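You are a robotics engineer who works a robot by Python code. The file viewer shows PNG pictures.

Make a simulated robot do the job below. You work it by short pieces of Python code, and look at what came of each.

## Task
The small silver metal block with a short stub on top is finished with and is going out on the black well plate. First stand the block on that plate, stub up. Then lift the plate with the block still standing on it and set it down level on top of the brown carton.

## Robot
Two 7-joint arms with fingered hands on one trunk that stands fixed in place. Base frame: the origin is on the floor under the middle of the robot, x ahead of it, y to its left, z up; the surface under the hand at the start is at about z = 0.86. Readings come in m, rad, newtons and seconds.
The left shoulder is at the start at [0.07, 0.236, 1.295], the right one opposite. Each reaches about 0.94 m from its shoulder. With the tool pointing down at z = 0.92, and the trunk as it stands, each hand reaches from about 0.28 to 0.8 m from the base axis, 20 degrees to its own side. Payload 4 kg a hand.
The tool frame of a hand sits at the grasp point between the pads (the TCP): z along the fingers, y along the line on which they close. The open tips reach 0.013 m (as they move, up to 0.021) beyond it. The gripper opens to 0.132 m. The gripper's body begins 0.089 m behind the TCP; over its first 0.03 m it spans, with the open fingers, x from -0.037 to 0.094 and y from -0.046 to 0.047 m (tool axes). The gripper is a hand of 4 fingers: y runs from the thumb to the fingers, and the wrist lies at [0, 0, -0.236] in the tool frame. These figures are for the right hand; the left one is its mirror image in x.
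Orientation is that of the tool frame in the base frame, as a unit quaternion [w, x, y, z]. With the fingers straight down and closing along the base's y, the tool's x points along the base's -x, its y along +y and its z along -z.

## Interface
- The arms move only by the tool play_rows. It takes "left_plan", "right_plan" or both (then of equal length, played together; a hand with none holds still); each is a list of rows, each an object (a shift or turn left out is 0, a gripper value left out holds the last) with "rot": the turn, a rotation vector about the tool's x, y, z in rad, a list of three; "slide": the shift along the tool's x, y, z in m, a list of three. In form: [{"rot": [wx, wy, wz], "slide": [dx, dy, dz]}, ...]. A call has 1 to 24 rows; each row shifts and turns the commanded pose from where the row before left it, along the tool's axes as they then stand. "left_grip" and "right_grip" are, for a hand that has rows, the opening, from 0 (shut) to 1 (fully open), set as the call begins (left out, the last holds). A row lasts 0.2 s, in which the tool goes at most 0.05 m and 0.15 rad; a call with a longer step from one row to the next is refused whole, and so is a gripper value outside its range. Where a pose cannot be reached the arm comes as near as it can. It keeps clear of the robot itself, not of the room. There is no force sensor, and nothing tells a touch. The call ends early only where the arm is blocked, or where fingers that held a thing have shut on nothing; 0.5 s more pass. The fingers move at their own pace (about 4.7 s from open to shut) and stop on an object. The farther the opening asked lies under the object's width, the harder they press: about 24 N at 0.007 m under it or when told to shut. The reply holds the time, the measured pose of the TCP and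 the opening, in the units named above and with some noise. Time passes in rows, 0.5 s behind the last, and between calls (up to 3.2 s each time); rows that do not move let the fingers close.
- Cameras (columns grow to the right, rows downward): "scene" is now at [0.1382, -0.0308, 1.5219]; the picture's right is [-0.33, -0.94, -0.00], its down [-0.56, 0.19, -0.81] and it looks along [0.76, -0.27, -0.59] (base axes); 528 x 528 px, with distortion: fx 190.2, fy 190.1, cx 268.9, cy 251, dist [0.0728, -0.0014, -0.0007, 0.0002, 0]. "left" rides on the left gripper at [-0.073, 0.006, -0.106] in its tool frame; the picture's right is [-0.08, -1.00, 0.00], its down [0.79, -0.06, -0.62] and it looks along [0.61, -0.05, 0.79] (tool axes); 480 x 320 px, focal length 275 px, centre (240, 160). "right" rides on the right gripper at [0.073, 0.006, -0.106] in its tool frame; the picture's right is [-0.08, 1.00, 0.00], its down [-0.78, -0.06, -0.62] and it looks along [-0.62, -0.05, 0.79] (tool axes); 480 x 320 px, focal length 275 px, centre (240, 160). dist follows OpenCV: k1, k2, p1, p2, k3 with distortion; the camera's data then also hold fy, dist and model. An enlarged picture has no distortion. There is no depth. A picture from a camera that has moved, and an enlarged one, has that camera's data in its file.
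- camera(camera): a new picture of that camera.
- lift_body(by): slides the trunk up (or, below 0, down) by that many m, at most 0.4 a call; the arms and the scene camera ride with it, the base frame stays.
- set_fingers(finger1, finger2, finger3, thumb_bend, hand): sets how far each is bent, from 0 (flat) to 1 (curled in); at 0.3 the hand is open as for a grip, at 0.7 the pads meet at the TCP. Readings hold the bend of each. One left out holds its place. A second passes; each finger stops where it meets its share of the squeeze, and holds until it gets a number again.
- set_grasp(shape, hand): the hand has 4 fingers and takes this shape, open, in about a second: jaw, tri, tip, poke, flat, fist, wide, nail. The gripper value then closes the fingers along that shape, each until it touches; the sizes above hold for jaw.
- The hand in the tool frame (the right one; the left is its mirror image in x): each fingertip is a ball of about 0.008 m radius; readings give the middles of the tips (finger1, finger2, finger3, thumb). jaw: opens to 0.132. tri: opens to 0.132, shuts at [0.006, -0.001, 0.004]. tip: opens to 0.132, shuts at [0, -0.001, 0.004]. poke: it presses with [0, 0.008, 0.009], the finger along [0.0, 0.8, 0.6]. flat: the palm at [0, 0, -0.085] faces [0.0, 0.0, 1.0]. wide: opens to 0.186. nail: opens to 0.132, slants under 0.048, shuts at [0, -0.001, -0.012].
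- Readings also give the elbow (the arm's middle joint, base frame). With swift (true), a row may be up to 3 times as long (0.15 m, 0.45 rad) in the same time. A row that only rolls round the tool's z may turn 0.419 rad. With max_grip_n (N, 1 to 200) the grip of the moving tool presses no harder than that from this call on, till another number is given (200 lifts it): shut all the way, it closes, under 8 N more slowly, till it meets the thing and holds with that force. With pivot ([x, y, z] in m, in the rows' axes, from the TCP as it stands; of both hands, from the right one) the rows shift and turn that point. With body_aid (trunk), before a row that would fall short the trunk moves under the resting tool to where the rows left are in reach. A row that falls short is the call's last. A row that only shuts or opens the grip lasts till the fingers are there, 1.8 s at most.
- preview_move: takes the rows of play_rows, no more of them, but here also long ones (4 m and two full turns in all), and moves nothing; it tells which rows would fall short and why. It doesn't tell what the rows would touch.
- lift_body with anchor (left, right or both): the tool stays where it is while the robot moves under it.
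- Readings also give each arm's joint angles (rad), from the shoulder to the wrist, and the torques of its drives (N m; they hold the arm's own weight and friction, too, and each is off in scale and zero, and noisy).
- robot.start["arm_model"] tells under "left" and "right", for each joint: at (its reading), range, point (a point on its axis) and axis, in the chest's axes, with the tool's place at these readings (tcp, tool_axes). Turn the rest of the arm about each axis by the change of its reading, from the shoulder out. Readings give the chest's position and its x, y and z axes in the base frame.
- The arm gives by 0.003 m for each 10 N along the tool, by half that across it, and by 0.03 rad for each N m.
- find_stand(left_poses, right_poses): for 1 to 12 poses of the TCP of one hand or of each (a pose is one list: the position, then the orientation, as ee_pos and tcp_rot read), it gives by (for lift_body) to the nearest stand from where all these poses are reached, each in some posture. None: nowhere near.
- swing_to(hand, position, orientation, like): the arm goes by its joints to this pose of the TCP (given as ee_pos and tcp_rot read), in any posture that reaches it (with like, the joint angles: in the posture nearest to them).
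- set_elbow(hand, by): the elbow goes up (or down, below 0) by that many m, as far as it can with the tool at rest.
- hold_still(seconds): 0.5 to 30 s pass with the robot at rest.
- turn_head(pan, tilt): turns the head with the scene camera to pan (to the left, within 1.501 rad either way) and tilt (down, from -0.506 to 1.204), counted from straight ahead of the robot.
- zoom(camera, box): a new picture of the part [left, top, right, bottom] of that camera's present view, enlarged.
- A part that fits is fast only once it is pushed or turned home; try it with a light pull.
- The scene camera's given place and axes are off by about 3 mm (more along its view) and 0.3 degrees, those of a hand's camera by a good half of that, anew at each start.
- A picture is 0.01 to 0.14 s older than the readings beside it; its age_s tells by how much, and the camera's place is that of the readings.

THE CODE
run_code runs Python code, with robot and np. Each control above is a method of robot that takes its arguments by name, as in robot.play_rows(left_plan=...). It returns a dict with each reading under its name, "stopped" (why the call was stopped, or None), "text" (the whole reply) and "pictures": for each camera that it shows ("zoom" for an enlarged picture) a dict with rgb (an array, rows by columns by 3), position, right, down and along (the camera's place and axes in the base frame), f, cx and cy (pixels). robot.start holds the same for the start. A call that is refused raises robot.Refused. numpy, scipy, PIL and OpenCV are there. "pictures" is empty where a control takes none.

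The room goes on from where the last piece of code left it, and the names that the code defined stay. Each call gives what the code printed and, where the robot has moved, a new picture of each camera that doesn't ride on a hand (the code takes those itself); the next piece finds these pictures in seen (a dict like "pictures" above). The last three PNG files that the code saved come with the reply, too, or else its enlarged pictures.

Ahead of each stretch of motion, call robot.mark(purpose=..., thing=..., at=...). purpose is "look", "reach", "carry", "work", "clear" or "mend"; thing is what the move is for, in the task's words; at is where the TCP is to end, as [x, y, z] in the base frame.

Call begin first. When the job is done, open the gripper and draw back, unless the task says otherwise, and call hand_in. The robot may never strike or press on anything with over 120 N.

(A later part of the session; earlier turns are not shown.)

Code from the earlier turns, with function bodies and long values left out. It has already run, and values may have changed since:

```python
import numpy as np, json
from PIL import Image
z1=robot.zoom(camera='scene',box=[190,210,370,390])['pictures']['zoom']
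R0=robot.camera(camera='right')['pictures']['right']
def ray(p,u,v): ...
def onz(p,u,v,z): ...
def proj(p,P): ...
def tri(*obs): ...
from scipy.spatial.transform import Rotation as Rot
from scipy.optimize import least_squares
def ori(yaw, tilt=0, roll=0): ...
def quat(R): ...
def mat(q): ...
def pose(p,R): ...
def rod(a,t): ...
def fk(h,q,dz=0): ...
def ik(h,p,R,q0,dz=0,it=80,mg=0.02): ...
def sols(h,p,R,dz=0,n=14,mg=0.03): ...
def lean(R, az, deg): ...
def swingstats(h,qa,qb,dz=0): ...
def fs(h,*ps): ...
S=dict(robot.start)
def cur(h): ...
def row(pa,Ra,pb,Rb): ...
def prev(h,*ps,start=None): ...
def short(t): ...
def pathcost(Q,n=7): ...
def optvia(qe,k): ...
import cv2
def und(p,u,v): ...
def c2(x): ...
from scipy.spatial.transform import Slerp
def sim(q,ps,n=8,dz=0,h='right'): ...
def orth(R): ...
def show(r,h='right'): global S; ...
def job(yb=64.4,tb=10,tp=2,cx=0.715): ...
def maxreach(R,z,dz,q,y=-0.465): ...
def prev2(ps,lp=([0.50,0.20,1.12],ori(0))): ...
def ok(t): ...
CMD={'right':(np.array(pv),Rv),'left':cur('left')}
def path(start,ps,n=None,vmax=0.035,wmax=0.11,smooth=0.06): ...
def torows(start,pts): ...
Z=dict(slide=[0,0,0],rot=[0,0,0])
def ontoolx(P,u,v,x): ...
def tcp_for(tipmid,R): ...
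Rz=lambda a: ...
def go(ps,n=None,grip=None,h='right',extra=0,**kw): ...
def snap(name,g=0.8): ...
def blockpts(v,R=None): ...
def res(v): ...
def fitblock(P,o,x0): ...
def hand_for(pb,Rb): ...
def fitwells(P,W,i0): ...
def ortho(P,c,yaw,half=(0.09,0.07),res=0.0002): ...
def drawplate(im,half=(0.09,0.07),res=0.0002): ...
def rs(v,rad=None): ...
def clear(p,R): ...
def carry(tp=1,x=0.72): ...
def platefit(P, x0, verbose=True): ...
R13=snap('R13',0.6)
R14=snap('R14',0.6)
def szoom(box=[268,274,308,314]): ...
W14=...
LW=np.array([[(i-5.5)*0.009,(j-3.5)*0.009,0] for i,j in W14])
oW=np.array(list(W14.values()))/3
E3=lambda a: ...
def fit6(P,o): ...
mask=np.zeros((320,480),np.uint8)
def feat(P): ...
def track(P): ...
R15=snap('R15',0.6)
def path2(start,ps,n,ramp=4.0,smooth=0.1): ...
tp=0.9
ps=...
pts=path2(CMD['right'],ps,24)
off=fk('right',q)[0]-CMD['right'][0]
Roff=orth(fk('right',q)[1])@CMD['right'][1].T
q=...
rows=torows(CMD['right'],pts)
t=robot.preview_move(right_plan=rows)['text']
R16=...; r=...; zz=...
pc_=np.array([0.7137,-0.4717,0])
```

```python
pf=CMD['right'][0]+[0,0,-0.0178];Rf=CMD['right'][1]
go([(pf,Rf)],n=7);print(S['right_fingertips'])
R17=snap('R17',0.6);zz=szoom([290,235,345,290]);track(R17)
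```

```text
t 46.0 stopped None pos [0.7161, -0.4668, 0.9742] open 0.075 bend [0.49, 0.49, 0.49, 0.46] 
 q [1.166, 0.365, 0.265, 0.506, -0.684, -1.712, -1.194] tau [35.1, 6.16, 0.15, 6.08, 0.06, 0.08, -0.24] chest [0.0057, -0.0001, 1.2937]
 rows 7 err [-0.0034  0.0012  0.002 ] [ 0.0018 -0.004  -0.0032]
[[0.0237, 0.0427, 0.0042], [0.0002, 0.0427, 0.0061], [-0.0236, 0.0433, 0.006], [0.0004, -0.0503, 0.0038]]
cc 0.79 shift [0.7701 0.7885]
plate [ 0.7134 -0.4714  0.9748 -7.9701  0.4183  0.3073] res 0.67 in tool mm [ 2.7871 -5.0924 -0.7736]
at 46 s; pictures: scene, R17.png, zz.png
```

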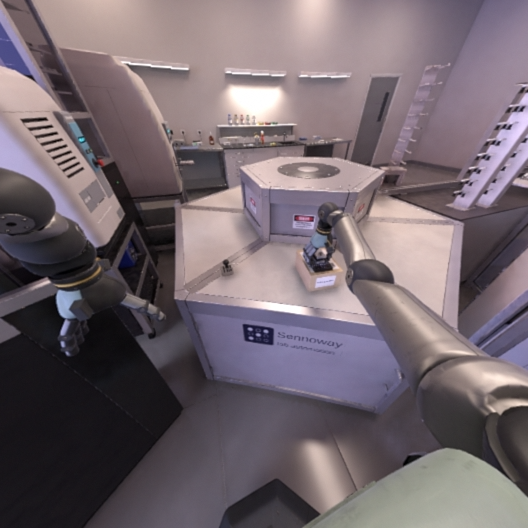

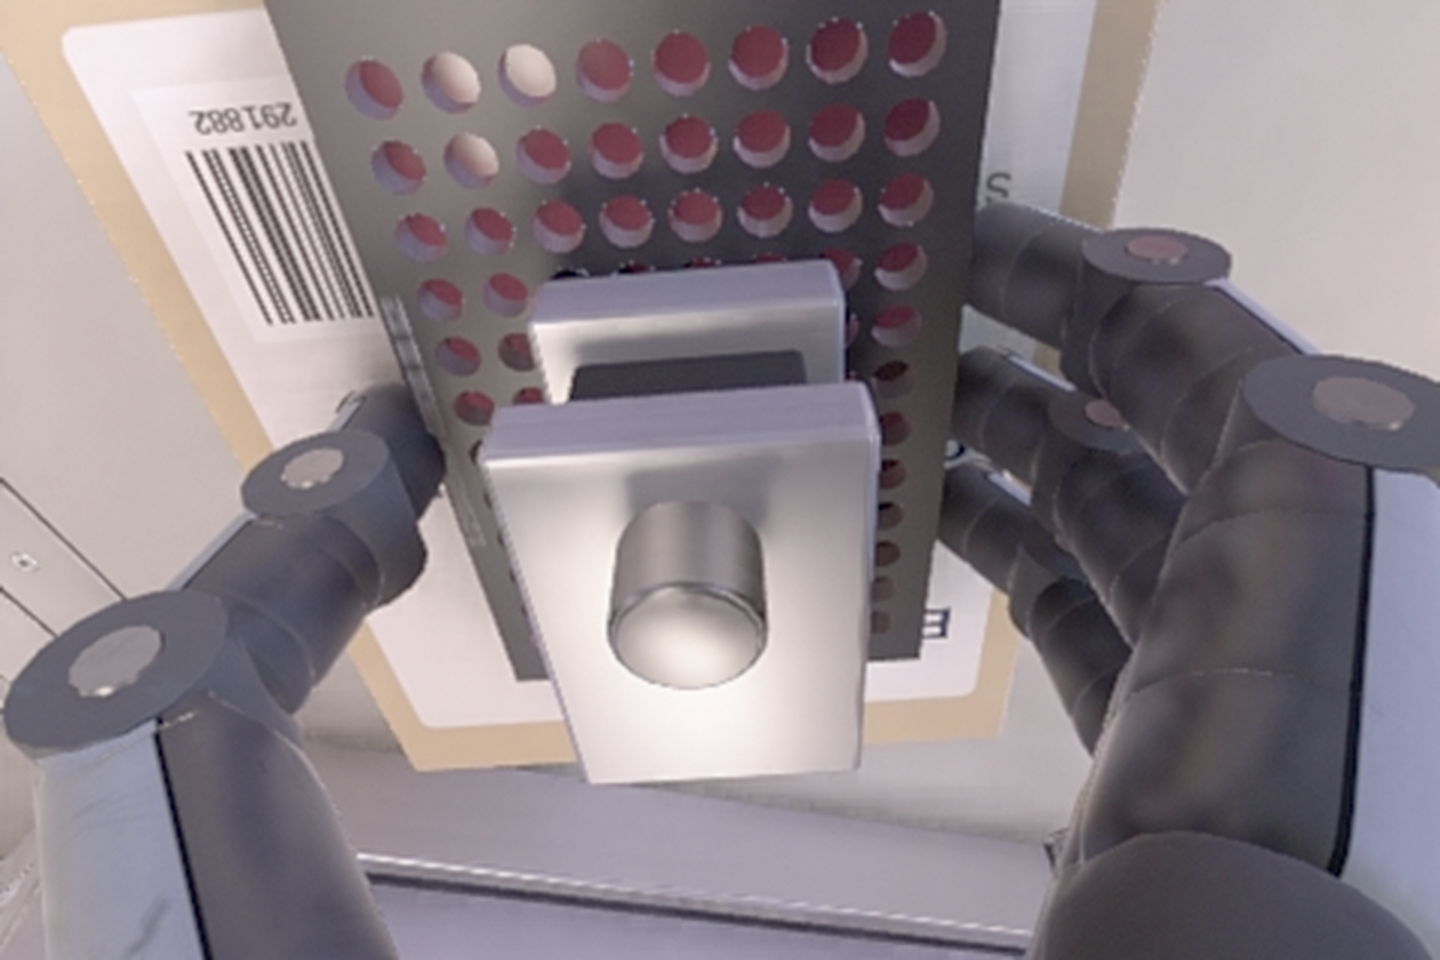

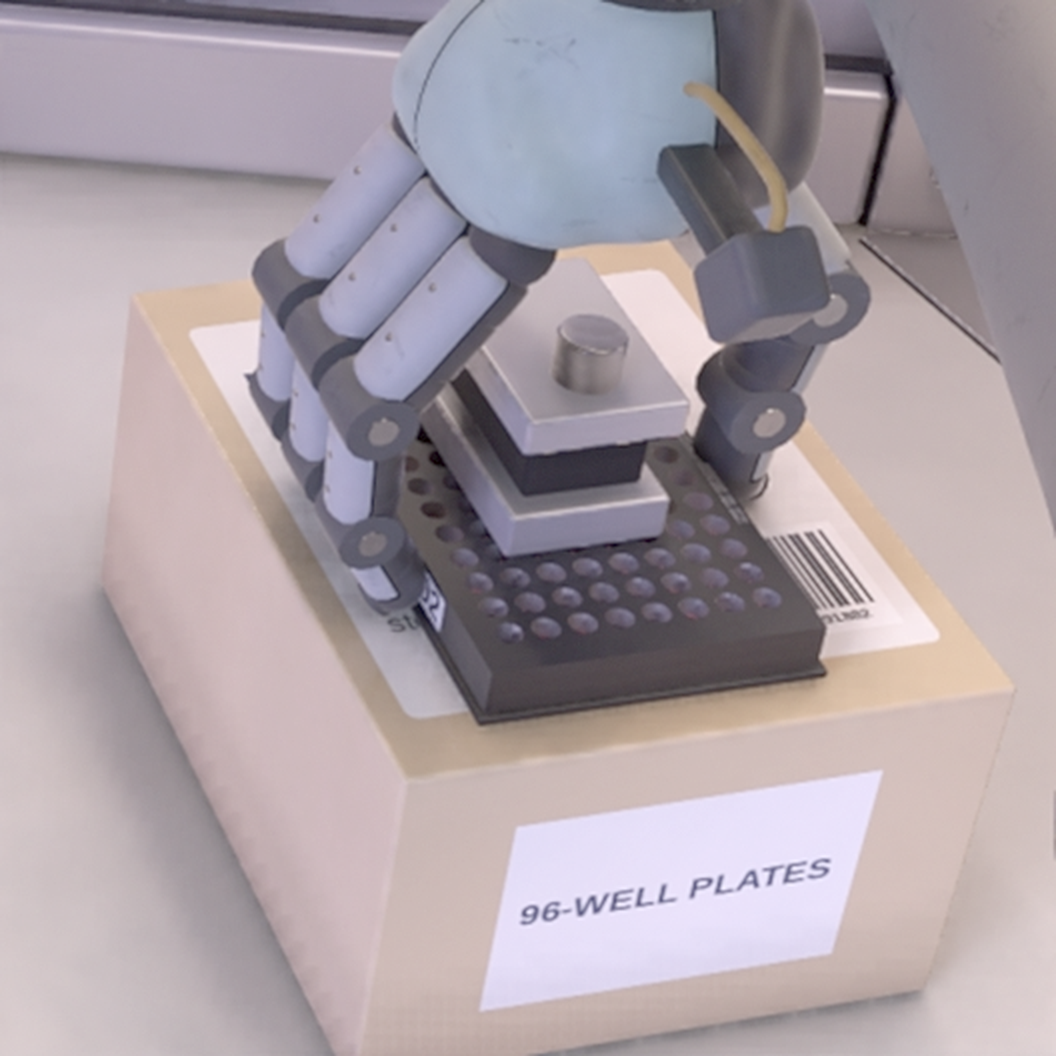

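```python
end=[0.62,-0.46,1.10]
ret=[(pf+[-0.002,0,0.03],ori(-7.5,3)),([0.70,-0.466,1.06],ori(-7.5,14)),(end,ori(-7.5,38))]
t=prev('right',*ret,start=CMD['right']);print(short(t))
sim(np.array(S['right_joint angles']),ret);
robot.mark(purpose='clear',thing='black well plate',at=end)
r=robot.play_rows(right_plan=[Z],right_grip=0.85);show(r)
if t.startswith('every') and r['right_opening']>0.1:
    go(ret,n=11,grip=1.0,vmax=0.02,wmax=0.12,smooth=0.1)
R18=snap('R18',0.7);zz=szoom([290,235,345,290])
za=robot.zoom(camera='scene',box=[190,210,370,390])['pictures']['zoom'];Image.fromarray(np.hstack([z1['rgb'],za['rgb']])).save('cmp.png')
```

```text
every row is in reach
[ 0.718 -0.468  1.002] [ 1.17  0.36  0.3   0.57 -0.72 -1.76 -1.17] err 0.0000 q6min -1.76
[ 0.7   -0.466  1.06 ] [ 1.05  0.2   0.62  1.06 -0.96 -1.99 -1.1 ] err 0.0000 q6min -1.99
[ 0.62 -0.46  1.1 ] [ 0.83 -0.14  0.91  1.88 -0.85 -1.94 -1.56] err 0.0000 q6min -1.99
t 48.7 stopped None pos [0.7184, -0.4687, 0.9732] open 0.1092 bend [0.38, 0.38, 0.38, 0.37] 
 q [1.169, 0.368, 0.251, 0.499, -0.675, -1.703, -1.199] tau [33.46, 3.55, 0.35, 5.67, 0.06, 0.52, -0.23] chest [0.0043, -0.0003, 1.2966]
t 52.0 stopped None pos [0.6179, -0.4612, 1.1007] open 0.1317 bend [0.3, 0.3, 0.3, 0.28] 
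 q [0.855, -0.157, 0.946, 1.904, -0.885, -1.953, -1.571] tau [27.04, 2.79, -6.47, 4.15, 0.1, 0.84, -0.19] chest [0.0042, 0.0002, 1.2964]
 rows 11 err [-0.0021 -0.0012  0.0007] [-0.0015 -0.0043 -0.0007]
at 52 s; pictures: scene, R18.png, zz.png, cmp.png
```

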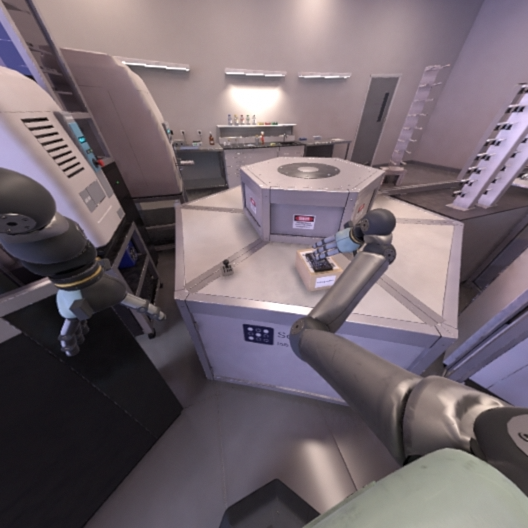

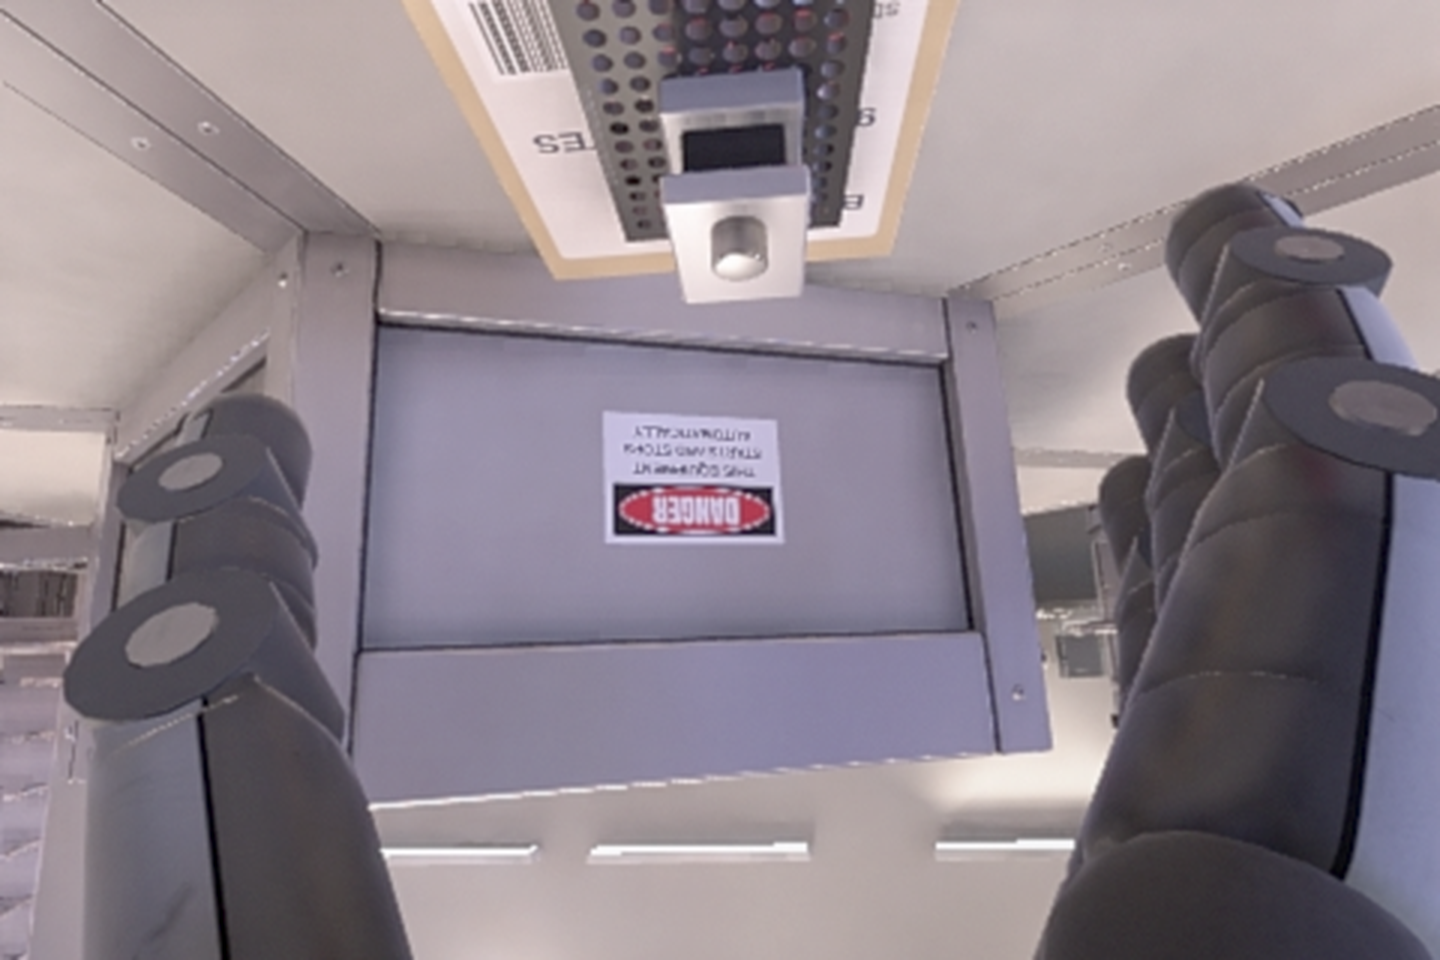

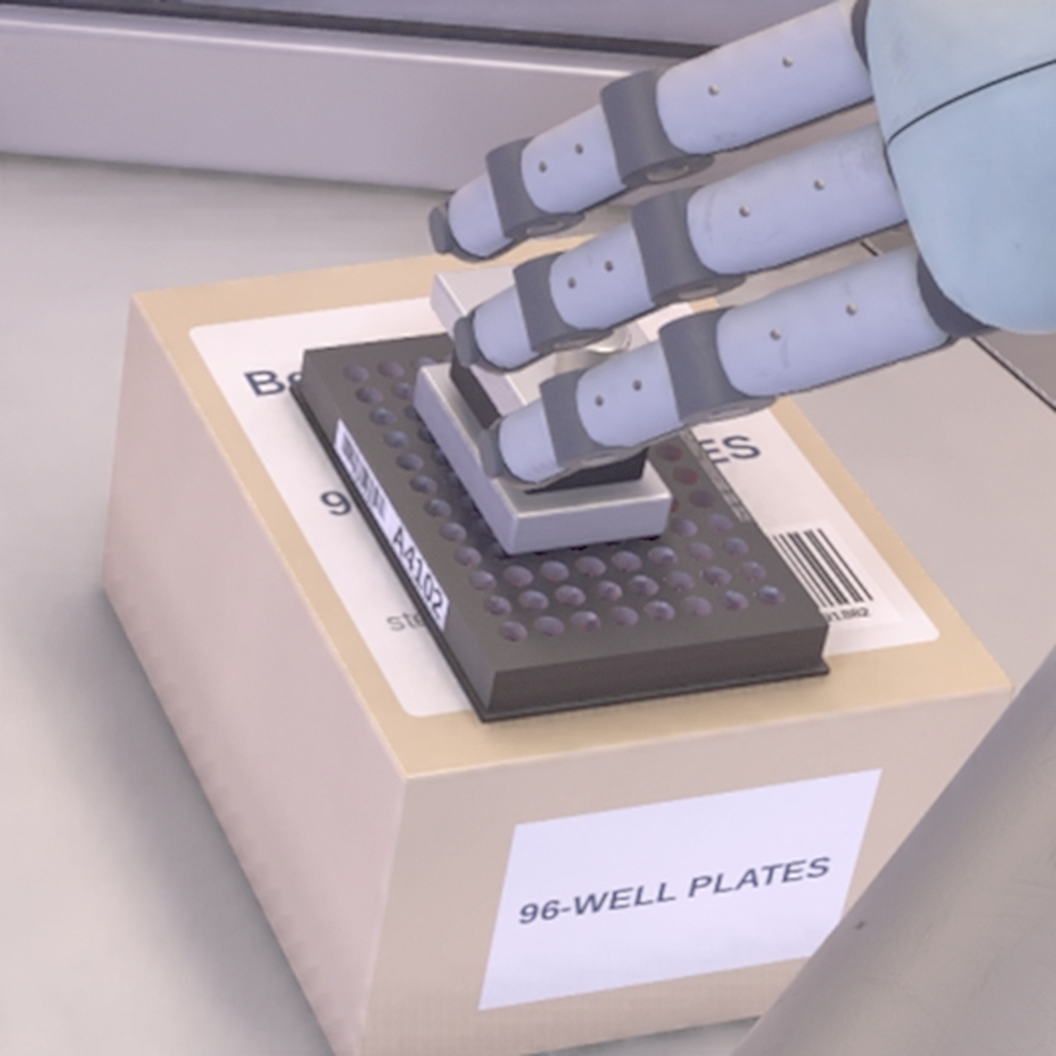

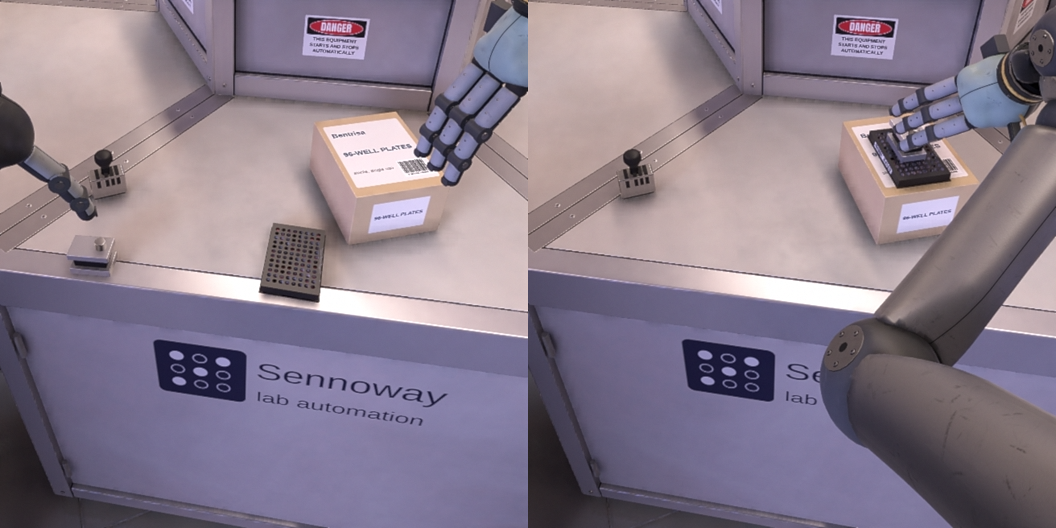

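Request:
hand_in()

```text
Handed in.
```

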